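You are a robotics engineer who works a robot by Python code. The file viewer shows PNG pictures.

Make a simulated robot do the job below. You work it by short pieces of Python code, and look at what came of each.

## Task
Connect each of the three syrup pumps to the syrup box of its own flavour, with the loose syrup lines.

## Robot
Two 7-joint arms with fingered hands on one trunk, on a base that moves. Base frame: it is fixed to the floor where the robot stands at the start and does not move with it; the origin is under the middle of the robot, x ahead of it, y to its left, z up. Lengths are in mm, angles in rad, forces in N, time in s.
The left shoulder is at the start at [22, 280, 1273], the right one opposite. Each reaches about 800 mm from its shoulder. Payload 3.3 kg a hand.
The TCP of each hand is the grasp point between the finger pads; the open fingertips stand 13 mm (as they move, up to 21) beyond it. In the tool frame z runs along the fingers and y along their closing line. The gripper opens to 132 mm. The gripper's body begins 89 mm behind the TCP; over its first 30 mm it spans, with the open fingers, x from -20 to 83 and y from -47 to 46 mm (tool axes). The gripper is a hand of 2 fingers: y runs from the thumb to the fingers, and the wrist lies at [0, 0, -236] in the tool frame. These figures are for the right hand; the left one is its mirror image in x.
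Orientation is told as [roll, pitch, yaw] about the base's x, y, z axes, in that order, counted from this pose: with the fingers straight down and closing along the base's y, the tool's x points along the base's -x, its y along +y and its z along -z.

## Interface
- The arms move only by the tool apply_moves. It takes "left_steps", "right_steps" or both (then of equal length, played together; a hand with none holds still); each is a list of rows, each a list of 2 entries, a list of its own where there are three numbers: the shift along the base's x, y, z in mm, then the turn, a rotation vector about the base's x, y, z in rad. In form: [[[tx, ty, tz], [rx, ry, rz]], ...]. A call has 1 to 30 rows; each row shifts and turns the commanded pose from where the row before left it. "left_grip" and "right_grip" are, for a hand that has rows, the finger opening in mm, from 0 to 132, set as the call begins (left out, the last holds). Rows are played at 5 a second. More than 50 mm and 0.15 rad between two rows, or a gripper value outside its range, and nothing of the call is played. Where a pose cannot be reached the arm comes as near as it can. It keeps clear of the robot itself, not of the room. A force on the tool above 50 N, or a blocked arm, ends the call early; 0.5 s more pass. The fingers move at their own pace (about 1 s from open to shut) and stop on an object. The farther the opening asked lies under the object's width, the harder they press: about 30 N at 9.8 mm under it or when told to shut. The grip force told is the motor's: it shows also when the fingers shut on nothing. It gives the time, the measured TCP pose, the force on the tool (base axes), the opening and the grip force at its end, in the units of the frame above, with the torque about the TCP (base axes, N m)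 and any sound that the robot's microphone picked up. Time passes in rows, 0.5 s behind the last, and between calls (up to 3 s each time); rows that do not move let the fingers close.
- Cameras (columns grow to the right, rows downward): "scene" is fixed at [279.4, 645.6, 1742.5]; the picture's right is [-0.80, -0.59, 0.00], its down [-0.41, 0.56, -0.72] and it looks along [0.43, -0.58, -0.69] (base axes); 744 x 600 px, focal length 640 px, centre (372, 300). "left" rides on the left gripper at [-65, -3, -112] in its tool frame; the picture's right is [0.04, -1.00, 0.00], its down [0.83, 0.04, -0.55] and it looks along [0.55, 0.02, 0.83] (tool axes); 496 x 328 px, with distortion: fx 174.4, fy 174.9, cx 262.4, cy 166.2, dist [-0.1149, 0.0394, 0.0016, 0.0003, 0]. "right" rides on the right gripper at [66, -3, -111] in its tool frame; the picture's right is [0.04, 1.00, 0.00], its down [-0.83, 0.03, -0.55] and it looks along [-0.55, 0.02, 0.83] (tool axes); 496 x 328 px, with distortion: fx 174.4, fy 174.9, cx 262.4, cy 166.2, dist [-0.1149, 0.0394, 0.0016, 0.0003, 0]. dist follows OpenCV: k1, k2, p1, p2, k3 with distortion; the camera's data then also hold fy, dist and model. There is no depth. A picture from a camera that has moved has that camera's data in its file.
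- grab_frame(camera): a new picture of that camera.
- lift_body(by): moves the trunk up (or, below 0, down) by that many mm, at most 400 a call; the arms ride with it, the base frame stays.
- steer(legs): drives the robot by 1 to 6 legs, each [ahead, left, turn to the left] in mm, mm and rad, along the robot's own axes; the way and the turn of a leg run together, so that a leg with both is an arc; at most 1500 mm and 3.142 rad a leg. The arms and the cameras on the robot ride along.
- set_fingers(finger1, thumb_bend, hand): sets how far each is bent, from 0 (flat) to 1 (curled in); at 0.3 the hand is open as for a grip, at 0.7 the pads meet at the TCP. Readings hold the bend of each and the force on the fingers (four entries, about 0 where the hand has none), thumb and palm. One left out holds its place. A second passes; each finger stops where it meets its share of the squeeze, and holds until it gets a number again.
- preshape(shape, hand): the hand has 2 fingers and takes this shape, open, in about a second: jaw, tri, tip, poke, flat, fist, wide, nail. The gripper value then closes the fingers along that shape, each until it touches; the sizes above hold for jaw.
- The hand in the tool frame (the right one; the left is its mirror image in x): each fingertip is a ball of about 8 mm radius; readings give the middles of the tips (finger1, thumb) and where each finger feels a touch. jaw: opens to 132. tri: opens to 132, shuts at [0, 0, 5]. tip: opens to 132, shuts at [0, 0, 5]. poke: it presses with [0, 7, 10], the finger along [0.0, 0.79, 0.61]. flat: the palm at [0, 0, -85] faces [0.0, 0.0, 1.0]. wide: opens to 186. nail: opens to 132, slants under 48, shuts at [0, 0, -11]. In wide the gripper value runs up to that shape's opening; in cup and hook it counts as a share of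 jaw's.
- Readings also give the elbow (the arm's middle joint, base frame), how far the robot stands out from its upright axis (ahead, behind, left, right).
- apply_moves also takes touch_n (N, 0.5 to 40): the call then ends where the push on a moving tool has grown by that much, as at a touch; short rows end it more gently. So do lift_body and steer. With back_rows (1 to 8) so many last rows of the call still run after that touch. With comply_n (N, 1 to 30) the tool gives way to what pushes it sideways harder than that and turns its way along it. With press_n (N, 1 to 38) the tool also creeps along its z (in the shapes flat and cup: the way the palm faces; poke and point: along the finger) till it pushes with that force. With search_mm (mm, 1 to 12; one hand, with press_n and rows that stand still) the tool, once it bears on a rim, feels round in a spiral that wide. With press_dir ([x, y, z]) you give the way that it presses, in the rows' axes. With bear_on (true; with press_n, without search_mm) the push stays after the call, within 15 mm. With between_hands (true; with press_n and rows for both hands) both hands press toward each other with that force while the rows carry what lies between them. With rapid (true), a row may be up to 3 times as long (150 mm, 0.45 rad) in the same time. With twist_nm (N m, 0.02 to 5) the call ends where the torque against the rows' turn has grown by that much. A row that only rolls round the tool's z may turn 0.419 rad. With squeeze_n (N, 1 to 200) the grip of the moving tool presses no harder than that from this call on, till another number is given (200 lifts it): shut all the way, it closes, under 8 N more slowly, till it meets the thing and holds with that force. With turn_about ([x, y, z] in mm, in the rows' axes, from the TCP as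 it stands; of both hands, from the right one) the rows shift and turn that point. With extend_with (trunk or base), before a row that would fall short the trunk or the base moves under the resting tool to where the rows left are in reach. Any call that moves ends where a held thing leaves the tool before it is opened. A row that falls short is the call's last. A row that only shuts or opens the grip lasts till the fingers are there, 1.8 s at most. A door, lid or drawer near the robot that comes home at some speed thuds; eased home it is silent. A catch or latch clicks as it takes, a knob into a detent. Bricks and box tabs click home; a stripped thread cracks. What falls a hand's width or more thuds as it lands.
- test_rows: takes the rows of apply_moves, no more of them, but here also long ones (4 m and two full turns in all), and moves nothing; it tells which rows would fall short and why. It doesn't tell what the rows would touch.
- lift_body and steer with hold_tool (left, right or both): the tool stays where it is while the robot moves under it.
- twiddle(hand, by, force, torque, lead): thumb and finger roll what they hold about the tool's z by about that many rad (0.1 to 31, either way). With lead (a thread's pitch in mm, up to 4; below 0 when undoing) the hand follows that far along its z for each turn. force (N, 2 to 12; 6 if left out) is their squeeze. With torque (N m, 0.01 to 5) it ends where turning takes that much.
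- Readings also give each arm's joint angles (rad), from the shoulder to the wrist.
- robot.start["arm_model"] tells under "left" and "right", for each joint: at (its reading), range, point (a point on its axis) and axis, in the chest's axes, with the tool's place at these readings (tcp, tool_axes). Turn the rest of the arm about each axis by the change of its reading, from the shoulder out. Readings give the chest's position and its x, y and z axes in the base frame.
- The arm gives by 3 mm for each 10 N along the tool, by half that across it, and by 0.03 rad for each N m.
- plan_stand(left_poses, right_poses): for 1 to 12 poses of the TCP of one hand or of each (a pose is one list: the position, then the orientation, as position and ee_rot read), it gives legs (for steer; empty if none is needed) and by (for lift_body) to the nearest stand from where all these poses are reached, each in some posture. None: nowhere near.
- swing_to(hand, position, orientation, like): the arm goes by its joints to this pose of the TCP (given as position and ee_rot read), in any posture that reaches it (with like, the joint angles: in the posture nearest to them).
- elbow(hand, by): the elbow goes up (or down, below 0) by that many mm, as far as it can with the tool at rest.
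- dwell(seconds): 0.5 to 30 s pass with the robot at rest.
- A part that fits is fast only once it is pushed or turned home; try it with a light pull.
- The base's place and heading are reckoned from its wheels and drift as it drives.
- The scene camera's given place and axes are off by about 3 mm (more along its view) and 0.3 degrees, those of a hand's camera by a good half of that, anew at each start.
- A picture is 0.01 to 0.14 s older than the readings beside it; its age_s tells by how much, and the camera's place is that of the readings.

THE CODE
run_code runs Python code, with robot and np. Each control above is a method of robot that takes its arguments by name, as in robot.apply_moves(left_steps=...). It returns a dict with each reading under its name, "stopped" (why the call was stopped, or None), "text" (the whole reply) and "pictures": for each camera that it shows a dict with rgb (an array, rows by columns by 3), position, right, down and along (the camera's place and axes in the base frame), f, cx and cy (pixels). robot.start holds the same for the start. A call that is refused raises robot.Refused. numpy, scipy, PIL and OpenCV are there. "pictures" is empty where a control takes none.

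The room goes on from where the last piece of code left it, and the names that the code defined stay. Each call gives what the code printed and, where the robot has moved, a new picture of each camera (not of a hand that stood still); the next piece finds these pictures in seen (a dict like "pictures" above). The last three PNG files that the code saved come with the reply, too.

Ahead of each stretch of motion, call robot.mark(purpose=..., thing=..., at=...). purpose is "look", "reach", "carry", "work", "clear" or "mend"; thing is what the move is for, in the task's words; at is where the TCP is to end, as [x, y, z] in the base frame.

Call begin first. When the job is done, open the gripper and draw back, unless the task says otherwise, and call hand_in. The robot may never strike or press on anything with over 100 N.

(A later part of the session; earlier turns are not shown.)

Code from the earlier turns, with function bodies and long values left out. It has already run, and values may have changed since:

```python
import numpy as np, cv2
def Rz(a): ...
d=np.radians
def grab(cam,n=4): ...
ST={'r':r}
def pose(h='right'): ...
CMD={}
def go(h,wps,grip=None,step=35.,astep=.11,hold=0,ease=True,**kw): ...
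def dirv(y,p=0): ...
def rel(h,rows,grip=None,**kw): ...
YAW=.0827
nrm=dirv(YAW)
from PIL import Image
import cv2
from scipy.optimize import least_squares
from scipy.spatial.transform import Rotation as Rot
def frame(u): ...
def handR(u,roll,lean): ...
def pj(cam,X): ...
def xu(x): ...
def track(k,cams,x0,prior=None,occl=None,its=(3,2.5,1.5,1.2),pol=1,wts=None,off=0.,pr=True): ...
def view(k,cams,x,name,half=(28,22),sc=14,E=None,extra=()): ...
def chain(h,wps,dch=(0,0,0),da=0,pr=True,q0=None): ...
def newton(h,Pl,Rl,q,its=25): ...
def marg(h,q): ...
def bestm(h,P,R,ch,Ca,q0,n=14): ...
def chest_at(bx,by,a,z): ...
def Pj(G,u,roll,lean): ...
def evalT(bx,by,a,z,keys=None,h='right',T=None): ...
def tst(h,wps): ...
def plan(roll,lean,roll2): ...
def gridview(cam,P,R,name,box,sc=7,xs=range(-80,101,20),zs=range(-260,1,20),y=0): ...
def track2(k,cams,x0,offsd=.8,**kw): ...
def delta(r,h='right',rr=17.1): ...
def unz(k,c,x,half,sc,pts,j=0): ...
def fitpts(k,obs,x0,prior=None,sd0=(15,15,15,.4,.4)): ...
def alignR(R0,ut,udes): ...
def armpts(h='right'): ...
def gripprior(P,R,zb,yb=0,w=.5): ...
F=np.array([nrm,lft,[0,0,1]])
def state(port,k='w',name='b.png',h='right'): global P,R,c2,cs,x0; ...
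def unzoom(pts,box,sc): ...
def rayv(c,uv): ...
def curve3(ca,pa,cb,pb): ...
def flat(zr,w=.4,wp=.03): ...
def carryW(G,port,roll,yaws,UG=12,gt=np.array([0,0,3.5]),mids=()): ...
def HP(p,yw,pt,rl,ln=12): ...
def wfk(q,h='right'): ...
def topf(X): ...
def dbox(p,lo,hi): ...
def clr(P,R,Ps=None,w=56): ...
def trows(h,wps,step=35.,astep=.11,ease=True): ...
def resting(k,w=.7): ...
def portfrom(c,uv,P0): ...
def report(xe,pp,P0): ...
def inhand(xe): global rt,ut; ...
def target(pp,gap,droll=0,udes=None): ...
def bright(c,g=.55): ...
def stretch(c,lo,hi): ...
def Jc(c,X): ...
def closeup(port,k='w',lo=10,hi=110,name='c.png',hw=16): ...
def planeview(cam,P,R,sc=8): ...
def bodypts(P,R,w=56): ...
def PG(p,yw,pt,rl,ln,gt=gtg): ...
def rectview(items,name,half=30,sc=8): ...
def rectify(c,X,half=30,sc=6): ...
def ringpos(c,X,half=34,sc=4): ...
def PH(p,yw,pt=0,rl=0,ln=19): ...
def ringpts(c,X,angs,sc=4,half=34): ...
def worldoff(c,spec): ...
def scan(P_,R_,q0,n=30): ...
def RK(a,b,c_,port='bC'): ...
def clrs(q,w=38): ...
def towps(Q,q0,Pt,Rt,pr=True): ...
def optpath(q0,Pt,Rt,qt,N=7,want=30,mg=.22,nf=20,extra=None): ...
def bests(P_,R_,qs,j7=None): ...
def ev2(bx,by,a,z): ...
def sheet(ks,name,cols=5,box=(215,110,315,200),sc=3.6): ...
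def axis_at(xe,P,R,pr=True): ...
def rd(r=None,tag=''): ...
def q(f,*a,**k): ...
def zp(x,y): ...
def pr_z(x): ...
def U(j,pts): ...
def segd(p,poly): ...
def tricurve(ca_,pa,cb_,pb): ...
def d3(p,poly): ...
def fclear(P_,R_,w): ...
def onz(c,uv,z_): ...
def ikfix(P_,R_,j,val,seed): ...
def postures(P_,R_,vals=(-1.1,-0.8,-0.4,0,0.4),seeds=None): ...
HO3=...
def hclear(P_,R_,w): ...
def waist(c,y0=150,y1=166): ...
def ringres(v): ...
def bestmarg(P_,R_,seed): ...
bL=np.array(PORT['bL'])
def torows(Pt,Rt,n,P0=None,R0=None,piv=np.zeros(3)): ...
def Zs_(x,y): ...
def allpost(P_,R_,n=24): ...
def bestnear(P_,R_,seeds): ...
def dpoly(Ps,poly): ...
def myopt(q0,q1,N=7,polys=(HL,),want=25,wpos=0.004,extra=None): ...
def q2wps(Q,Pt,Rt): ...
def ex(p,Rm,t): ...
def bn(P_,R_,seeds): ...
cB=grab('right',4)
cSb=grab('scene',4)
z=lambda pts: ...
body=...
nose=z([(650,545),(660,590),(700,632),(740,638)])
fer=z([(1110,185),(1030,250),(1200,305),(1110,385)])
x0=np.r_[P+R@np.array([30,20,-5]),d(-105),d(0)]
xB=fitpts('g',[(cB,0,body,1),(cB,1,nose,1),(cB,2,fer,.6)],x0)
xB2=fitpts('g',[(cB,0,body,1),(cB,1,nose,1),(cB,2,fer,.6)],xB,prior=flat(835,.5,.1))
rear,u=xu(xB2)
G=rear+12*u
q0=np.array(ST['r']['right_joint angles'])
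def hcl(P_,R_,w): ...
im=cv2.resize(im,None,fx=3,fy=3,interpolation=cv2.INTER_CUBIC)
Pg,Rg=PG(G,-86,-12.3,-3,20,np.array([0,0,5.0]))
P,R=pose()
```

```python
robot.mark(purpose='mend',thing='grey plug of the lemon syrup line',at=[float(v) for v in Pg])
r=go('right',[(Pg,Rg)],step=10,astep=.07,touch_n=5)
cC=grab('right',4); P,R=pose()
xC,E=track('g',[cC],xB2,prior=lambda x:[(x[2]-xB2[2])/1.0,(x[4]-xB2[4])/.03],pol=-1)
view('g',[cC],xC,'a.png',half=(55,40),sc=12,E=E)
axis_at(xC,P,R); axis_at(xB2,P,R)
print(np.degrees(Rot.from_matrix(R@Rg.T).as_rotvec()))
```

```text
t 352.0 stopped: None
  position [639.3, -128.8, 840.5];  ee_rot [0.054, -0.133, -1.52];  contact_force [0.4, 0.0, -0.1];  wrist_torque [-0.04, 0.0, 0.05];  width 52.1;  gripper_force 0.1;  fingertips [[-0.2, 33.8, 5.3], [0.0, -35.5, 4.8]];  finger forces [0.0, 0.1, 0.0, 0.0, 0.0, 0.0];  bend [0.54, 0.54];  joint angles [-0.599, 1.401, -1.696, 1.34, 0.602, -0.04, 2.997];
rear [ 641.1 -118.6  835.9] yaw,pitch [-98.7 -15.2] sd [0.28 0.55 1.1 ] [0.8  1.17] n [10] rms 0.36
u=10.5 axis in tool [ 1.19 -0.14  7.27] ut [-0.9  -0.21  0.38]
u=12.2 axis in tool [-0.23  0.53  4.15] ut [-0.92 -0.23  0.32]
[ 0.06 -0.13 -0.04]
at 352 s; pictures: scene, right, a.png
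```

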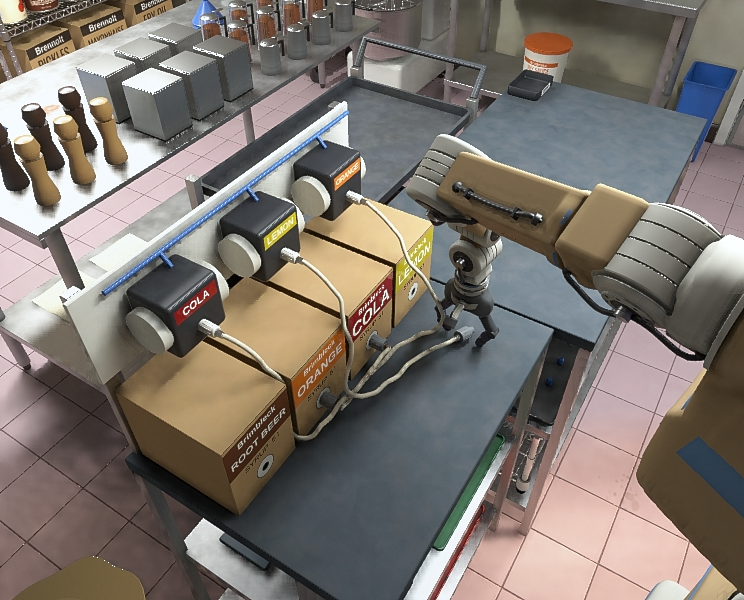

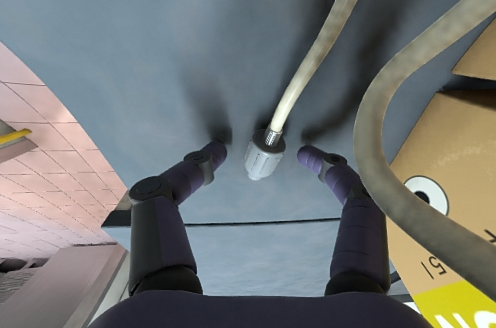

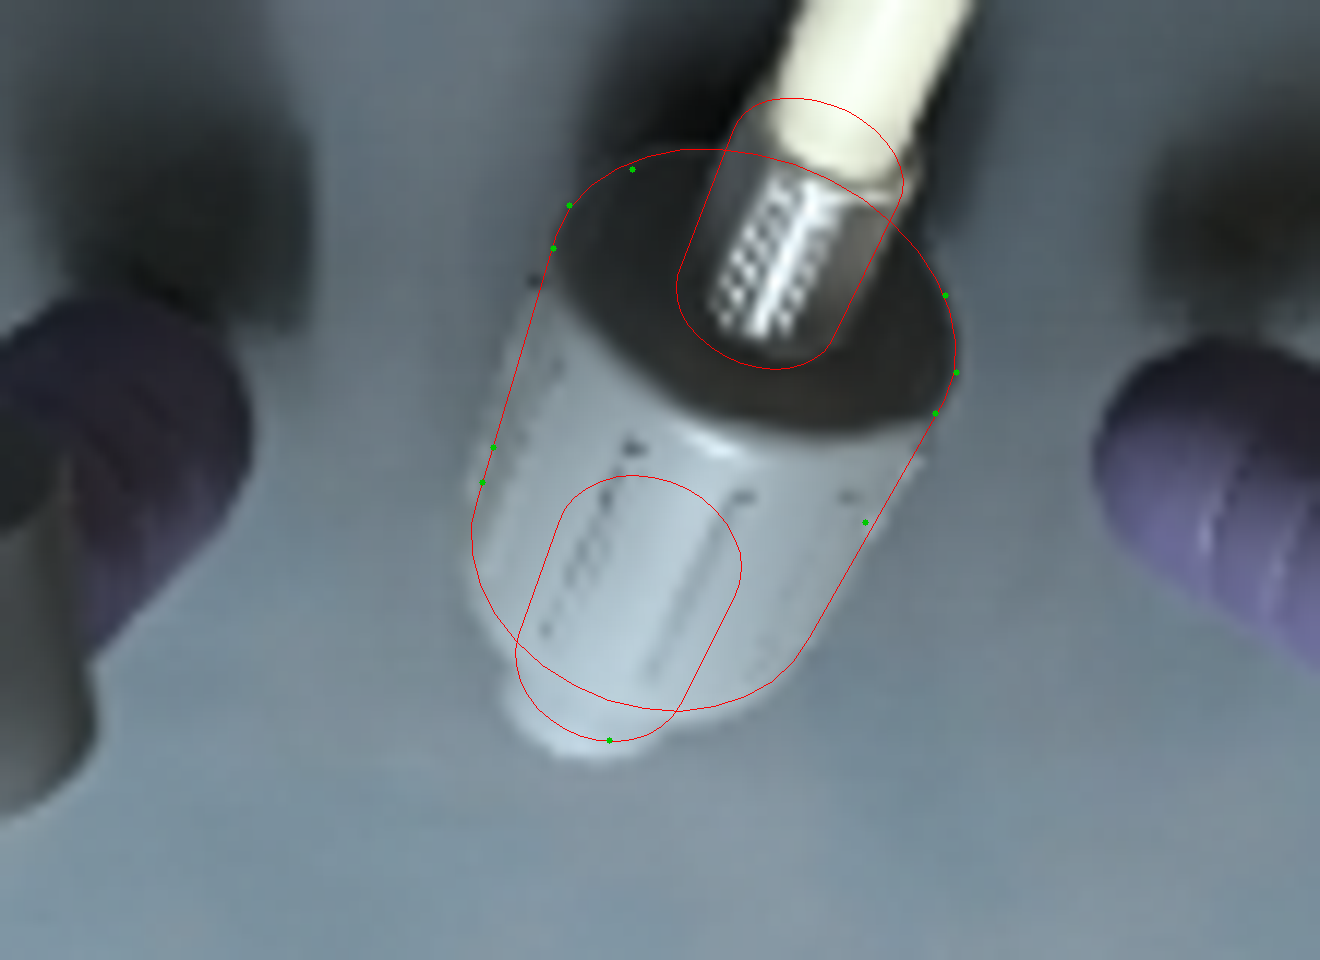

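```python
zc=lambda pts:unz('g',cC,xC,(55,40),12,pts,0)
bodyC=zc([(552,240),(575,195),(620,163),(935,275),(956,340),(950,395),(915,470),(868,560),(815,650),(770,703),(720,725),(490,635),(466,570),(470,490),(500,385),(530,290)])
noseC=zc([(502,690),(520,735),(560,757),(605,762),(650,745)])
ferC=zc([(755,95),(715,190),(920,175),(880,275)])
xD=fitpts('g',[(cC,0,bodyC,1),(cC,1,noseC,1),(cC,2,ferC,.4)],xB2)
axis_at(xD,P,R)
xD2=fitpts('g',[(cC,0,bodyC,1),(cC,1,noseC,1),(cC,2,ferC,.4),(cB,0,body,1),(cB,1,nose,1),(cB,2,fer,.4)],xB2)
axis_at(xD2,P,R)
xD3,E=track('g',[cC],xD,prior=lambda x:[(x[2]-xD[2])/2.0],pol=1,its=(1.5,1.2,1.0))
axis_at(xD3,P,R)
view('g',[cC],xD,'a.png',half=(55,40),sc=12,E=E)
```

```text
rear [ 640.6 -116.4  839.5] yaw,pitch [-99.7 -13.8] sd [0.2 0.4 0.8 0.4 0.8] res px [ 0.2 -0.  -0.1  0.1  0.4  0.5 -0.  -0.4 -0.4 -0.2 -0.1  0.3  0.6 -0.  -0.3 -0.3  0.  -0.4 -0.1  0.3  0.4 -0.2  0.1 -0.2 -0.3]
u=13.4 axis in tool [ 0.18 -1.12  4.19] ut [-0.91 -0.23  0.35]
rear [ 640.1 -115.6  842.2] yaw,pitch [-98.6 -15.1] sd [0.2 0.3 0.4 0.4 0.7] res px [ 0.4 -0.3 -0.7 -0.2  0.4  1.   0.8  0.4  0.5  0.9  1.2  1.1  0.8 -0.2 -0.2 -0.  -0.2 -0.1  0.7  1.2  1.3 -0.5  0.2 -0.4 -0.1  1.1  1.2  1.4  0.6  0.4 -0.6
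 -0.4 -0.5  0.   0.7  0.6  1.   0.2 -0.2 -0.8 -1.   0.   0.2  0.1 -0.6]
u=14.8 axis in tool [-0.61 -1.5   2.15] ut [-0.9  -0.21  0.37]
rear [ 640.3 -115.5  840.3] yaw,pitch [-99.7 -14.3] sd [0.23 0.47 0.65] [0.51 0.8 ] n [21] rms 0.16
u=14.4 axis in tool [ 0.09 -1.54  3.7 ] ut [-0.9  -0.23  0.36]
at 352 s; pictures: a.png
```

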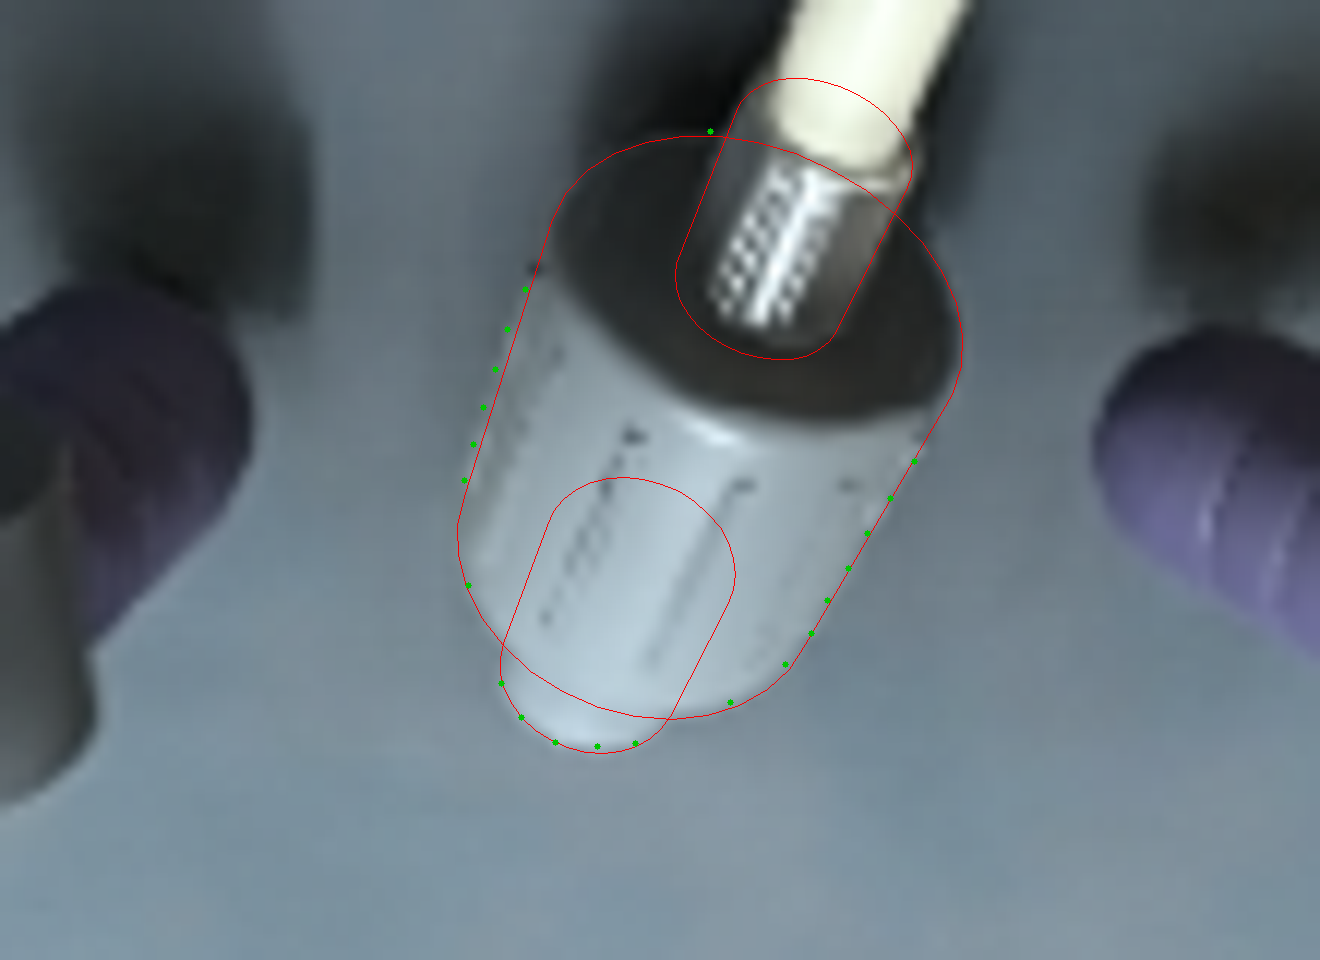

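```python
P,R=pose()
rear,u=xu(xD)
sh=-R[:,2]*1.3-u*0.9+R[:,1]*(-0.4)
print(sh)
r=rel('right',[(sh,[0,0,0])],grip=36)
cD=grab('right',4); P,R=pose()
xE,E=track('g',[cD],xD,prior=lambda x:[(x[2]-xD[2])/2.0],pol=1,its=(2,1.5,1.2,1.0))
axis_at(xE,P,R); axis_at(xD,P,R)
view('g',[cD],xE,'a.png',half=(55,40),sc=12,E=E)
```

```text
[-0.33  1.01  1.48]
t 352.7 stopped: None
  position [638.2, -128.3, 843.2];  ee_rot [0.054, -0.133, -1.52];  contact_force [-0.5, -0.4, -0.8];  wrist_torque [-0.03, -0.02, 0.02];  width 39.2;  gripper_force 3.6;  fingertips [[0.1, 28.1, 5.3], [-0.2, -28.7, 4.7]];  finger forces [0.0, 0.0, 0.0, 0.1, 0.0, 0.0];  bend [0.58, 0.58];  joint angles [-0.599, 1.408, -1.698, 1.351, 0.604, -0.044, 2.993];
rear [ 642.8 -116.5  840.2] yaw,pitch [-99.5 -13.3] sd [0.22 0.49 0.75] [0.45 0.79] n [21] rms 0.2
u=12.9 axis in tool [0.09 2.14 6.11] ut [-0.91 -0.23  0.34]
u=12.5 axis in tool [0.84 0.02 6.66] ut [-0.91 -0.23  0.35]
at 353 s; pictures: scene, right, a.png
```

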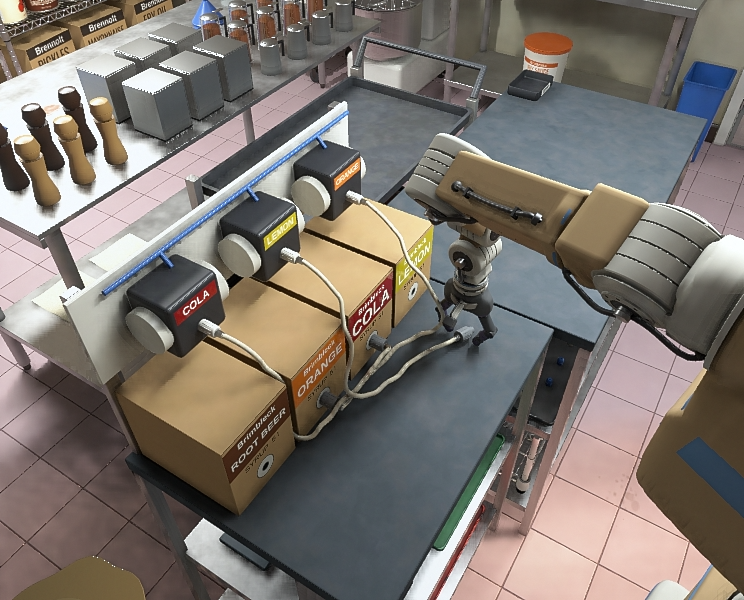

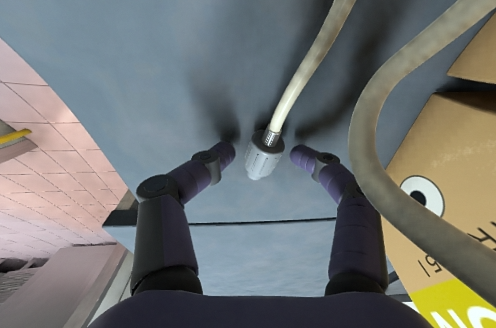

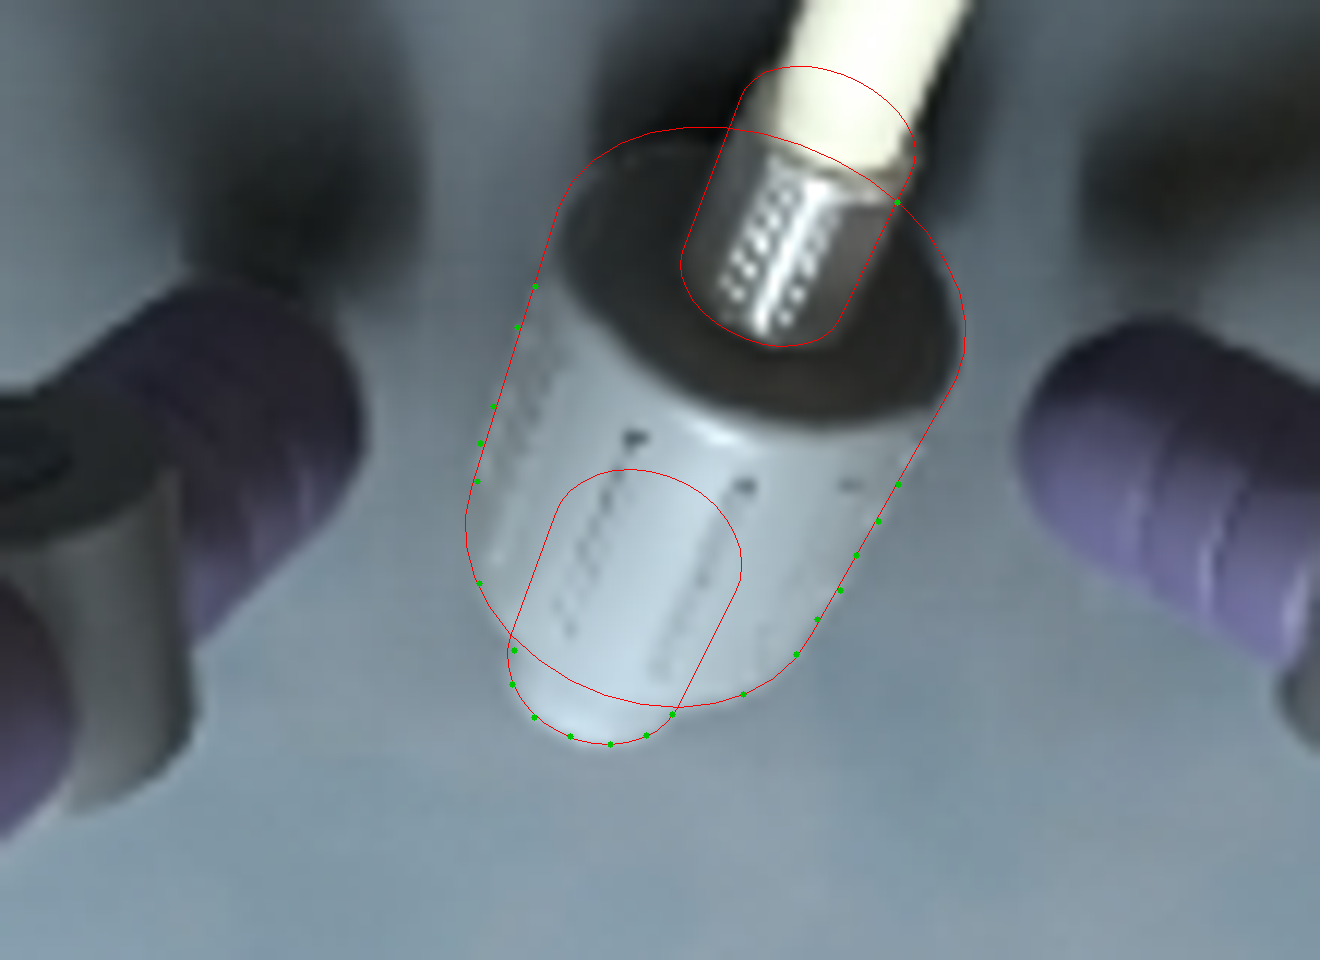

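```python
from scipy.ndimage import map_coordinates, gaussian_filter
def reg3(c1,c2,x,k='g'):
    # 3D translation of the plug between two hand views (in tool/camera frame), by photometric match on its surface
    rear,u=xu(x); ex,ey,ez=frame(u); pts=[]
    o=np.array(c1['position'])
    for s in np.arange(0.5,27,0.7):
        for a in np.linspace(0,2*np.pi,110,endpoint=False):
            n=np.cos(a)*ey+np.sin(a)*ez; p=rear+s*u+12.6*n
            if n@(o-p)>0: pts.append(p)
    for rr in np.arange(6,13.5,0.7):
        for a in np.linspace(0,2*np.pi,90,endpoint=False):
            pts.append(rear+rr*(np.cos(a)*ey+np.sin(a)*ez))
    # silhouette band
    for s in np.arange(0.5,27,0.7):
        v=(o-rear); v=v-(v@u)*u; v/=np.linalg.norm(v); w=np.cross(u,v)
        for sg in (1,-1):
            for rr in (13,13.7,14.4): pts.append(rear+s*u+sg*rr*w+1.2*v)
    for a in np.linspace(0,2*np.pi,50,endpoint=False):
        for rr in (6,6.7,7.5): pts.append(rear+42*u+rr*(np.cos(a)*ey+np.sin(a)*ez))
    pts=np.array(pts)
    g1=gaussian_filter(c1['rgb'].astype(float).mean(2),.6); g2=gaussian_filter(c2['rgb'].astype(float).mean(2),.6)
    uv=pj(c1,pts); I1=map_coordinates(g1,[uv[:,1],uv[:,0]],order=3)
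    def res(y):
        uv=pj(c1,pts+y[:3]); return (map_coordinates(g2,[uv[:,1],uv[:,0]],order=3)*(1+y[3]/100)+y[4]-I1)/4
    best=None
    for y0 in ([0,0,0,0,0],[3,0,-2,0,0]):
        s=least_squares(res,np.array(y0,float)+.01,loss='soft_l1',diff_step=None,jac=lambda y:np.column_stack([(res(y+.05*e)-res(y-.05*e))/.1 for e in np.eye(5)]))
        if best is None or s.cost<best.cost: best=s
    return best.x,np.sqrt(np.mean(best.fun**2))*4
y,e=reg3(cC,cD,xD); print('world',y,e,'tool',R.T@y[:3])
Pc=np.array([639.3,-128.8,840.5])
for xx in (xD,xD3):
    x_=xx.copy(); x_[:3]+=y[:3]; axis_at(x_,Pc,R)
r=robot.grab_frame(camera='right'); print(r['text'][:900])
```

```text
world [-0.13 -1.66 -2.05 -5.48  2.12] 4.690135347377951 tool [-1.36 -0.33  2.23]
u=11.3 axis in tool [ 0.72 -0.97  5.69] ut [-0.91 -0.23  0.35]
u=12.3 axis in tool [ 0.63 -1.39  5.18] ut [-0.9  -0.23  0.36]
taken
at 353 s; pictures: none, as the robot has not moved
```

```python
cE=grab('right',4)
for c in (cC,cD,cE): print(c['position'],c['along'],c['right'])
y,e=reg3(cC,cE,xD); print('world',y,e,'tool',R.T@y[:3])
def Rcam(c): return np.column_stack([c['right'],c['down'],c['along']])
def posefromcam(c,cref,Pref,Rref):
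    Rn=Rcam(c)@Rcam(cref).T; Rn=Rot.from_matrix(Rn).as_matrix()
    return np.array(c['position'])+Rn@(Pref-np.array(cref['position'])),Rn@Rref
PE,RE=posefromcam(cE,cC,Pc,R); print(PE)
xE,E=track('g',[cE],xD,prior=lambda x:[(x[2]-xD[2])/2.0],pol=1,its=(2,1.5,1.2,1.0))
axis_at(xE,PE,RE); axis_at(xD,PE,RE)
```

```text
[625.  -50.7 940.8] [ 0.1  -0.65 -0.75] [0.99 0.1  0.05]
[627.2 -50.9 942.8] [ 0.1  -0.65 -0.75] [0.99 0.1  0.05]
[627.2 -50.9 942.8] [ 0.1  -0.65 -0.75] [0.99 0.1  0.05]
world [-0.13 -1.66 -2.05 -0.15  3.02] 4.680258579942309 tool [-1.36 -0.34  2.24]
[ 641.81 -128.93  842.49]
rear [ 642.4 -118.1  840.2] yaw,pitch [-99.  -15.3] sd [0.22 0.48 0.75] [0.51 0.8 ] n [21] rms 0.25
u=11.5 axis in tool [ 0.65 -1.42  5.21] ut [-0.9  -0.22  0.38]
u=12.7 axis in tool [ 1.4  -3.56  5.72] ut [-0.91 -0.23  0.35]
at 353 s; pictures: none, as the robot has not moved
```

```python
r=rel('right',[(R[:,2]*0.45,[0,0,0]),([0,0,0],[0,0,0]),([0,0,0],[0,0,0])],grip=0,squeeze_n=26)
rd()
cF=grab('right',4); P,R=pose()
y,e=reg3(cC,cF,xD); print('world',y,e,'tool',R.T@y[:3])
im=Image.fromarray(cF['rgb']).crop((210,110,320,195)).resize((1320,1020),Image.BICUBIC); im.save('a.png')
```

```text
t 353.9 stopped: None
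  position [638.0, -128.4, 842.9];  ee_rot [0.054, -0.133, -1.52];  contact_force [-0.6, -0.3, -0.3];  wrist_torque [0.01, -0.01, 0.0];  width 21.7;  gripper_force 26.0;  fingertips [[0.4, 17.8, 5.0], [0.0, -18.0, 3.7]];  touch [[1.1, 13.4, 4.4], [-0.3, -12.9, 4.5]];  finger forces [22.2, 0.0, 0.0, 0.0, 22.0, 0.0];  bend [0.65, 0.63];  joint angles [-0.599, 1.408, -1.698, 1.349, 0.604, -0.044, 2.993];
 t=353.9 P=[638.0, -128.4, 842.9] w=21.7 gf=26.0 ff=[22.2, 22.0] F=[-0.6, -0.3, -0.3] tips=[[0.4, 17.8, 5.0], [0.0, -18.0, 3.7]] touch=[[1.1, 13.4, 4.4], [-0.3, -12.9, 4.5]] delta (array([-1.8,  2.1]), array([ 2.1, -0.8]))
world [  3.63 -32.79 -43.27  -0.66   0.06] 19.055186369600587 tool [-26.9   -0.59  47.29]
at 354 s; pictures: scene, right, a.png
```

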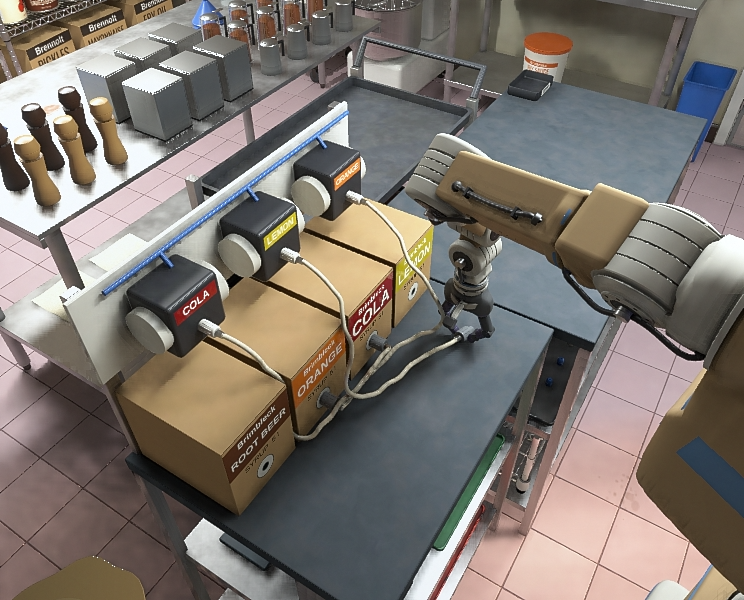

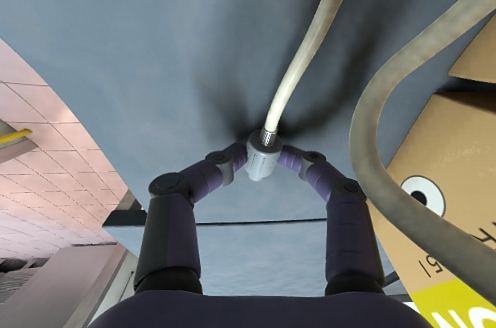

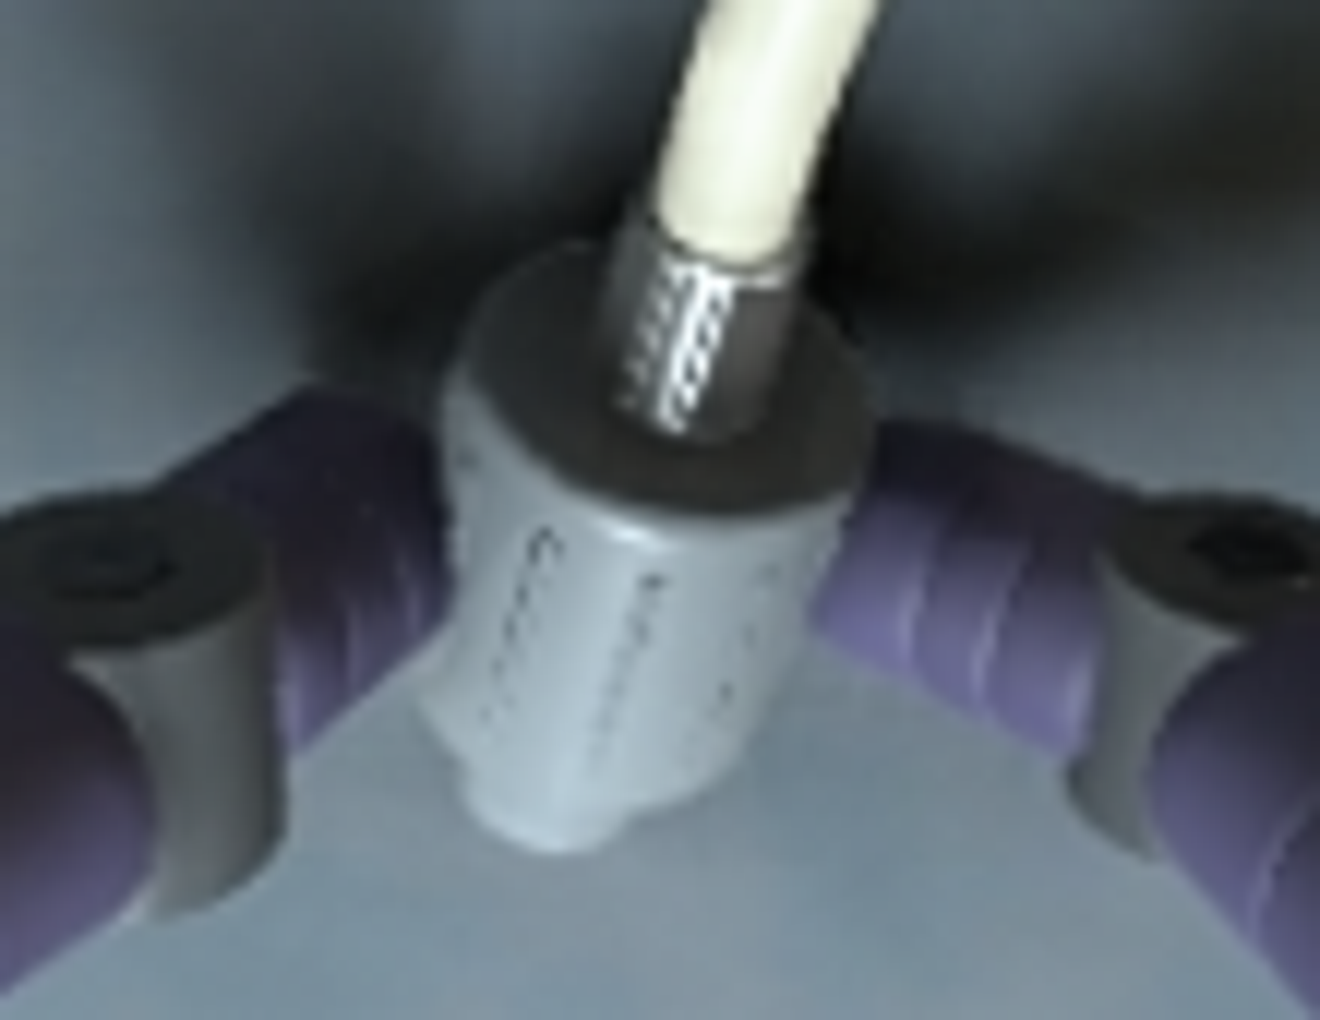

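```python
z=lambda pts:(np.array(pts,float)/12-.5+[210,110])
bodyF=z([(445,395),(470,320),(520,265),(580,243),(850,335),(877,400),(868,480),(795,640),(750,745),(700,795),(650,810),(415,690),(430,725)])
noseF=z([(462,790),(490,830),(550,853),(600,842),(625,820)])
ferF=z([(630,215),(600,310),(815,235),(780,360)])
x0=xD.copy(); x0[:3]+=[-1.5,-1.3,0.3]; x0[3]+=d(6)
PF,RF=posefromcam(cF,cC,Pc,R)
xF=fitpts('g',[(cF,0,bodyF,1),(cF,1,noseF,1),(cF,2,ferF,.4)],x0); axis_at(xF,PF,RF)
xF2=fitpts('g',[(cF,0,bodyF,1),(cF,1,noseF,1),(cF,2,ferF,.4)],xF,prior=gripprior(PF,RF,4.8,0,.5)); sF,gF,utF=axis_at(xF2,PF,RF)
view('g',[cF],xF2,'a.png',half=(55,40),sc=12)
print(PF,P)
```

```text
rear [ 641.  -117.4  840.2] yaw,pitch [-95.8 -13.2] sd [0.2 0.4 0.8 0.4 0.8] res px [-0.5  0.1  0.1  0.2 -0.4  0.   0.1  0.2 -0.1 -0.3  0.   0.3  0.  -0.1 -0.1  0.   0.1  0.1 -0.1 -0.2 -0.2 -0.2]
u=12.4 axis in tool [ 0.54 -2.18  4.76] ut [-0.92 -0.17  0.34]
rear [ 640.9 -117.3  840.3] yaw,pitch [-95.8 -13.3] sd [0.2 0.3 0.5 0.3 0.6] res px [-0.5  0.1  0.1  0.2 -0.4  0.   0.2  0.2 -0.1 -0.2  0.1  0.3  0.  -0.1 -0.1  0.   0.1  0.1 -0.1 -0.2 -0.2 -0.1 -0.   0. ]
u=12.4 axis in tool [ 0.52 -2.19  4.7 ] ut [-0.92 -0.17  0.35]
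[ 641.64 -129.12  842.27] [ 638.  -128.4  842.9]
at 354 s; pictures: a.png
```

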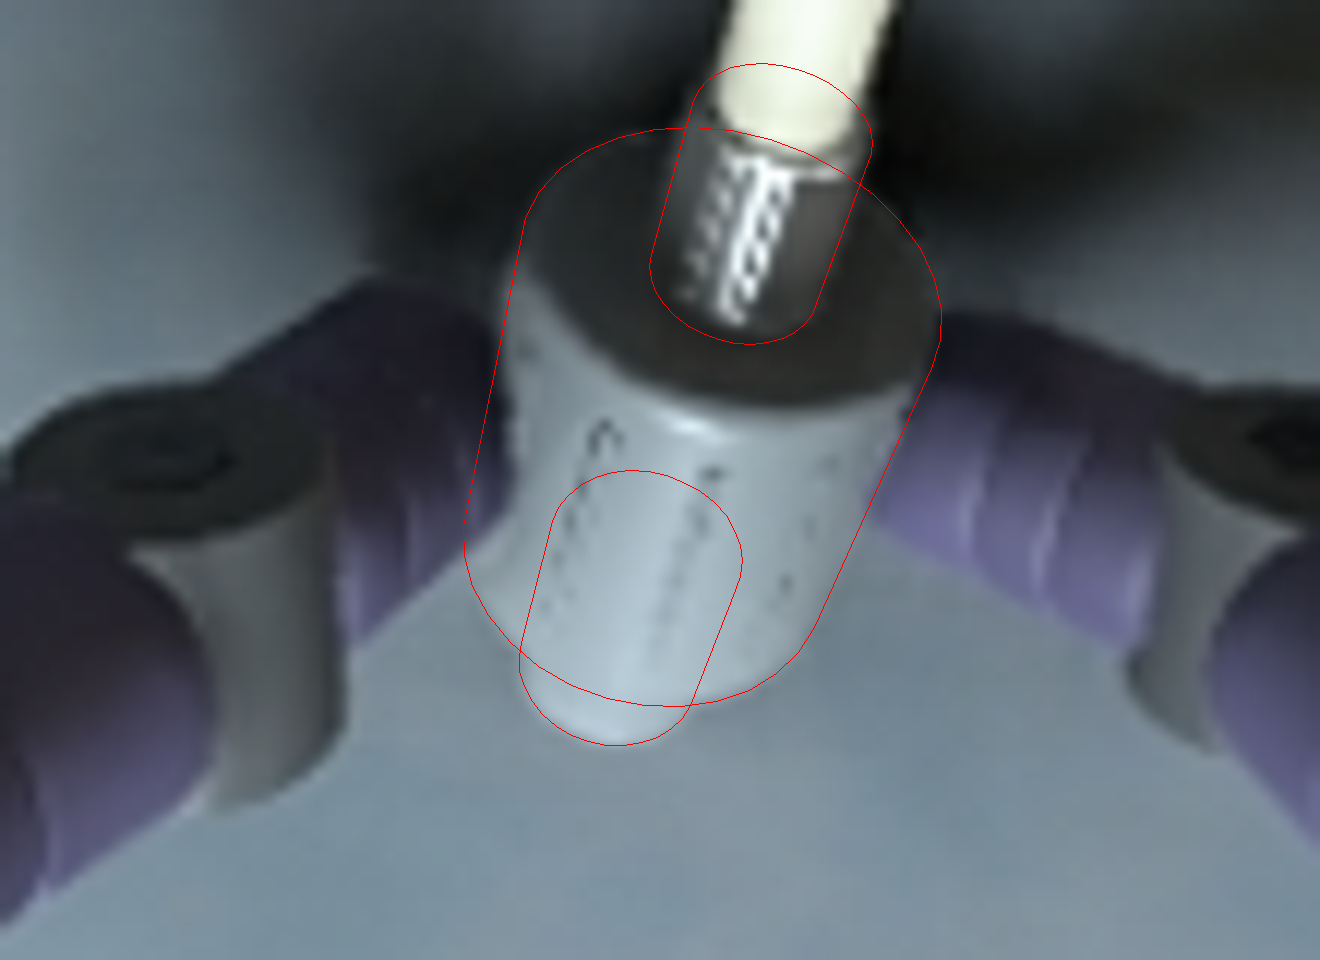

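```python
P,R=pose()
print(R.T@(np.array(cF['position'])-P), R.T@(np.array(cC['position'])-Pc))
ut=utF.copy(); gt=np.array([0.3,-0.6,4.7]); uG=sF
def HG(Gp,yw,pt,tilt=0.):
    ud=dirv(d(yw),d(pt))
    # hand rotation with ut->ud and the closing line level (+tilt)
    R0=handR(ud,0,d(20)); R1=alignR(R0,ut,ud)
    from scipy.optimize import brentq
    f=lambda a:(Rot.from_rotvec(ud*a).as_matrix()@R1)[2,1]-np.sin(d(tilt))
    a=brentq(f,-.6,.6); R2=Rot.from_rotvec(ud*a).as_matrix()@R1
    return np.array(Gp,float)-R2@gt,R2
G0=P+R@gt; u0=R@ut; print(G0,np.degrees(np.arctan2(u0[1],u0[0])),np.degrees(np.arcsin(u0[2])),np.degrees(np.arcsin(R[2,1])))
Gend=bL-nrm*(12+42-uG)
WP=[((635,-140,847),-82,-13,2),((638,-156,853),-55,-11,0),((658,-166,858),-27,-7,0),((690,-163,863),-5,-2,0),(Gend,np.degrees(YAW),0,0)]
W=[HG(*w) for w in WP]
qq=np.array(ST['r']['right_joint angles'])
prev=(P,R)
for w in W:
    qq,m=bestnear(*w,[qq]); mid=((prev[0]+w[0])/2,Rot.from_matrix([prev[1],w[1]]).mean().as_matrix())
    print(np.round(w[0]),np.round(qq,2),round(m,2),hcl(*mid,22),hcl(*w,22),np.round(F@w[1][:,2],2)); prev=w
Ws=HG(bL-nrm*(27-uG),np.degrees(YAW),0); print('seated',Ws[0],bestnear(*Ws,[qq]),hcl(*Ws,22),min(((bL-p)@nrm-r_,i) for i,(p,r_) in enumerate(bodypts(*Ws,22)) if p[2]-r_<1010))
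print(trows('right',W+[Ws],20,.11))
```

```text
[  63.85   -1.06 -109.35] [  64.73   -4.37 -110.25]
[ 637.67 -128.75  838.18] -95.93844610410724 -13.233188013981062 3.0666215330603714
[ 635. -140.  852.] [-0.77  1.42 -1.55  1.39  0.64 -0.07  2.71] 0.29 (np.float64(11.2), 6) (np.float64(15.8), 6) [ 0.06 -0.12 -0.99]
[ 638. -155.  858.] [-0.75  1.39 -1.65  1.36  0.73 -0.12  2.24] 0.4 (np.float64(18.4), 4) (np.float64(17.1), 4) [ 0.11 -0.12 -0.99]
[ 657. -165.  863.] [-0.75  1.32 -1.74  1.28  0.87 -0.24  1.79] 0.4 (np.float64(15.8), 4) (np.float64(17.9), 4) [ 0.22 -0.09 -0.97]
[ 689. -163.  868.] [-0.75  1.23 -1.85  1.08  1.02 -0.32  1.52] 0.4 (np.float64(15.8), 4) (np.float64(16.5), 4) [ 0.32 -0.   -0.95]
[ 725. -152.  870.] [-0.75  1.17 -1.91  0.84  1.07 -0.3   1.54] 0.4 (np.float64(16.1), 4) (np.float64(21.4), 4) [ 0.35  0.06 -0.94]
seated [ 751.66 -149.49  870.47] (array([-0.75,  1.12, -1.96,  0.62,  1.04, -0.26,  1.72]), np.float64(0.3990942572606513)) (np.float64(27.0), 6) (np.float64(3.099759576275016), 1)
every row is in reach
at 354 s; pictures: scene
```

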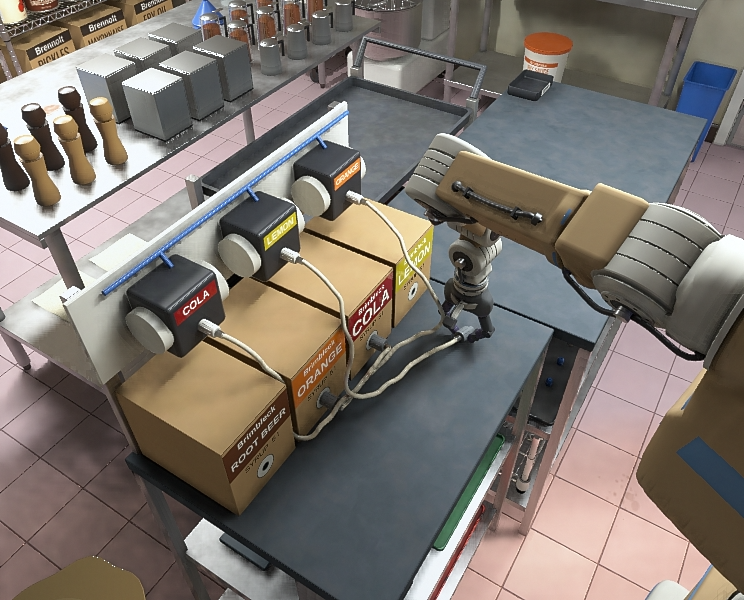

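```python
robot.mark(purpose='carry',thing='grey plug of the lemon syrup line',at=[float(v) for v in W[-1][0]])
r=go('right',W[:3],step=15,astep=.09)
rd()
cG=grab('right',3)
sheet(['cF','cG'],'a.png',cols=2,box=(200,70,340,200),sc=5.5)
```

```text
t 357.4 stopped: None
  position [658.9, -165.8, 862.1];  ee_rot [0.007, -0.232, -0.306];  contact_force [-0.2, 0.8, -0.9];  wrist_torque [0.01, 0.0, -0.06];  width 21.8;  gripper_force 26.3;  fingertips [[0.4, 17.8, 5.0], [0.3, -17.4, 4.2]];  touch [[-0.2, 13.1, 4.0], [-0.9, -12.0, 3.7]];  finger forces [22.9, 0.0, 0.0, 0.0, 22.7, 0.1];  bend [0.65, 0.63];  joint angles [-0.709, 1.292, -1.829, 1.225, 0.904, -0.243, 1.836];
 t=357.4 P=[658.9, -165.8, 862.1] w=21.8 gf=26.3 ff=[22.9, 22.7] F=[-0.2, 0.8, -0.9] tips=[[0.4, 17.8, 5.0], [0.3, -17.4, 4.2]] touch=[[-0.2, 13.1, 4.0], [-0.9, -12.0, 3.7]] delta (array([-2.8, -1.2]), array([-1.7, -3. ]))
at 358 s; pictures: scene, right, a.png
```

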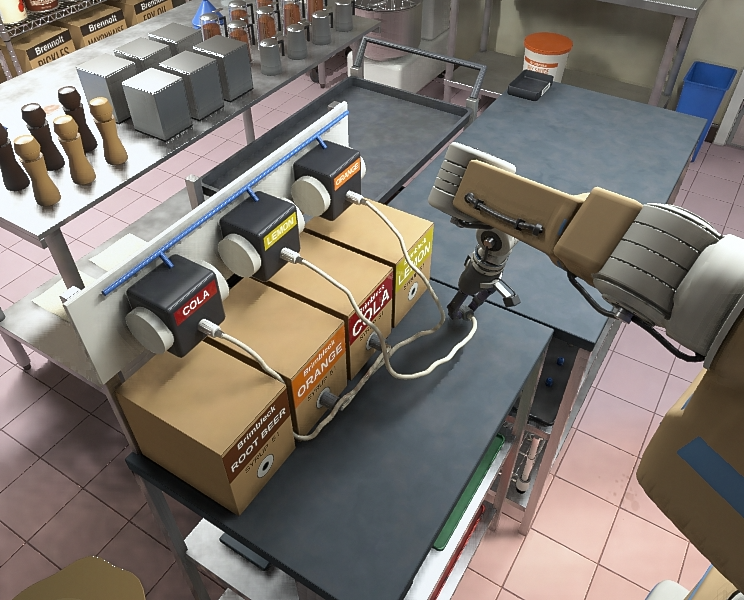

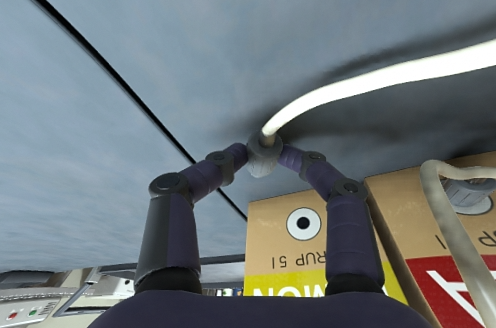

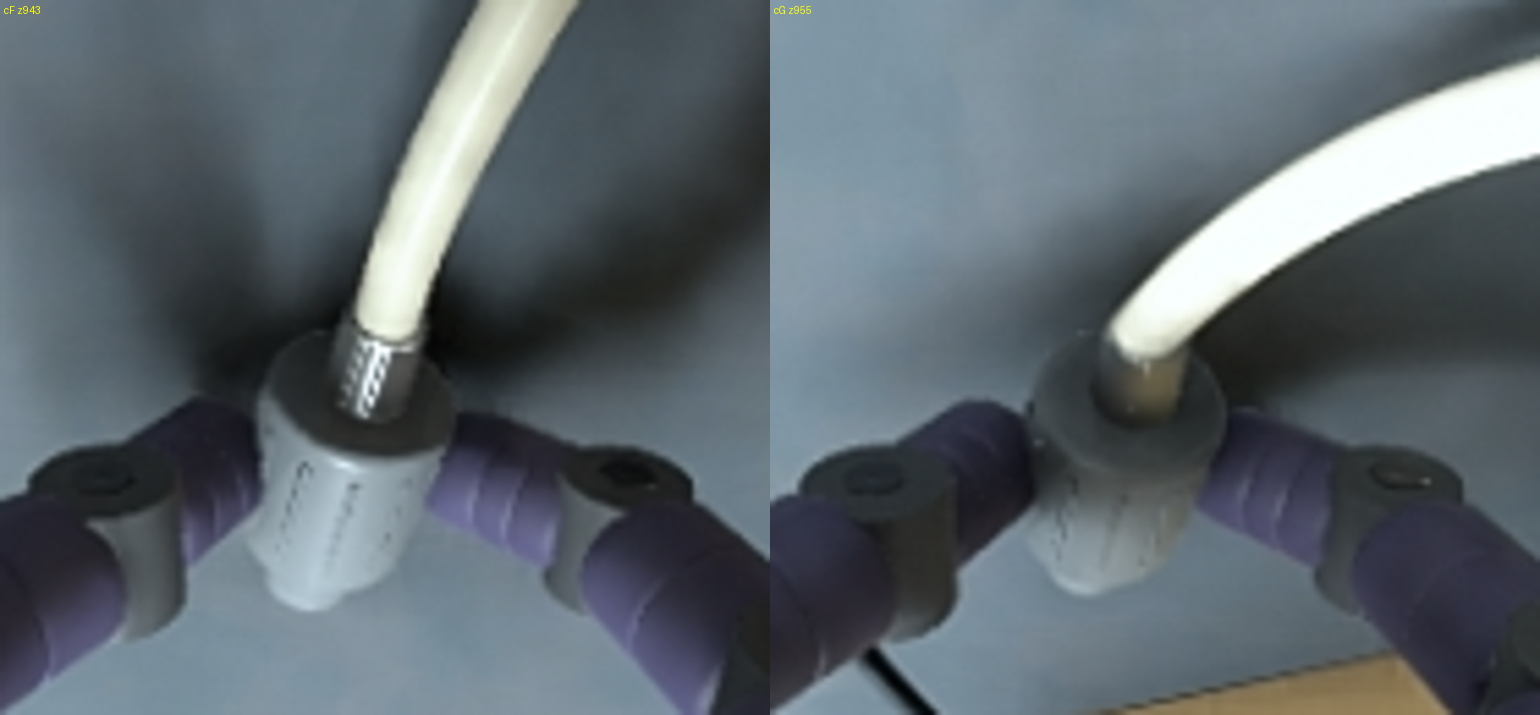

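```python
cH=grab('right',4)
sheet(['cF','cH'],'a.png',cols=2,box=(232,118,296,188),sc=12)
cSh=grab('scene',4)
im=Image.fromarray(cSh['rgb']).crop((300,230,540,410)).resize((1440,1080),Image.BICUBIC); im.save('b.png')
```

```text
at 362 s; pictures: a.png, b.png
```

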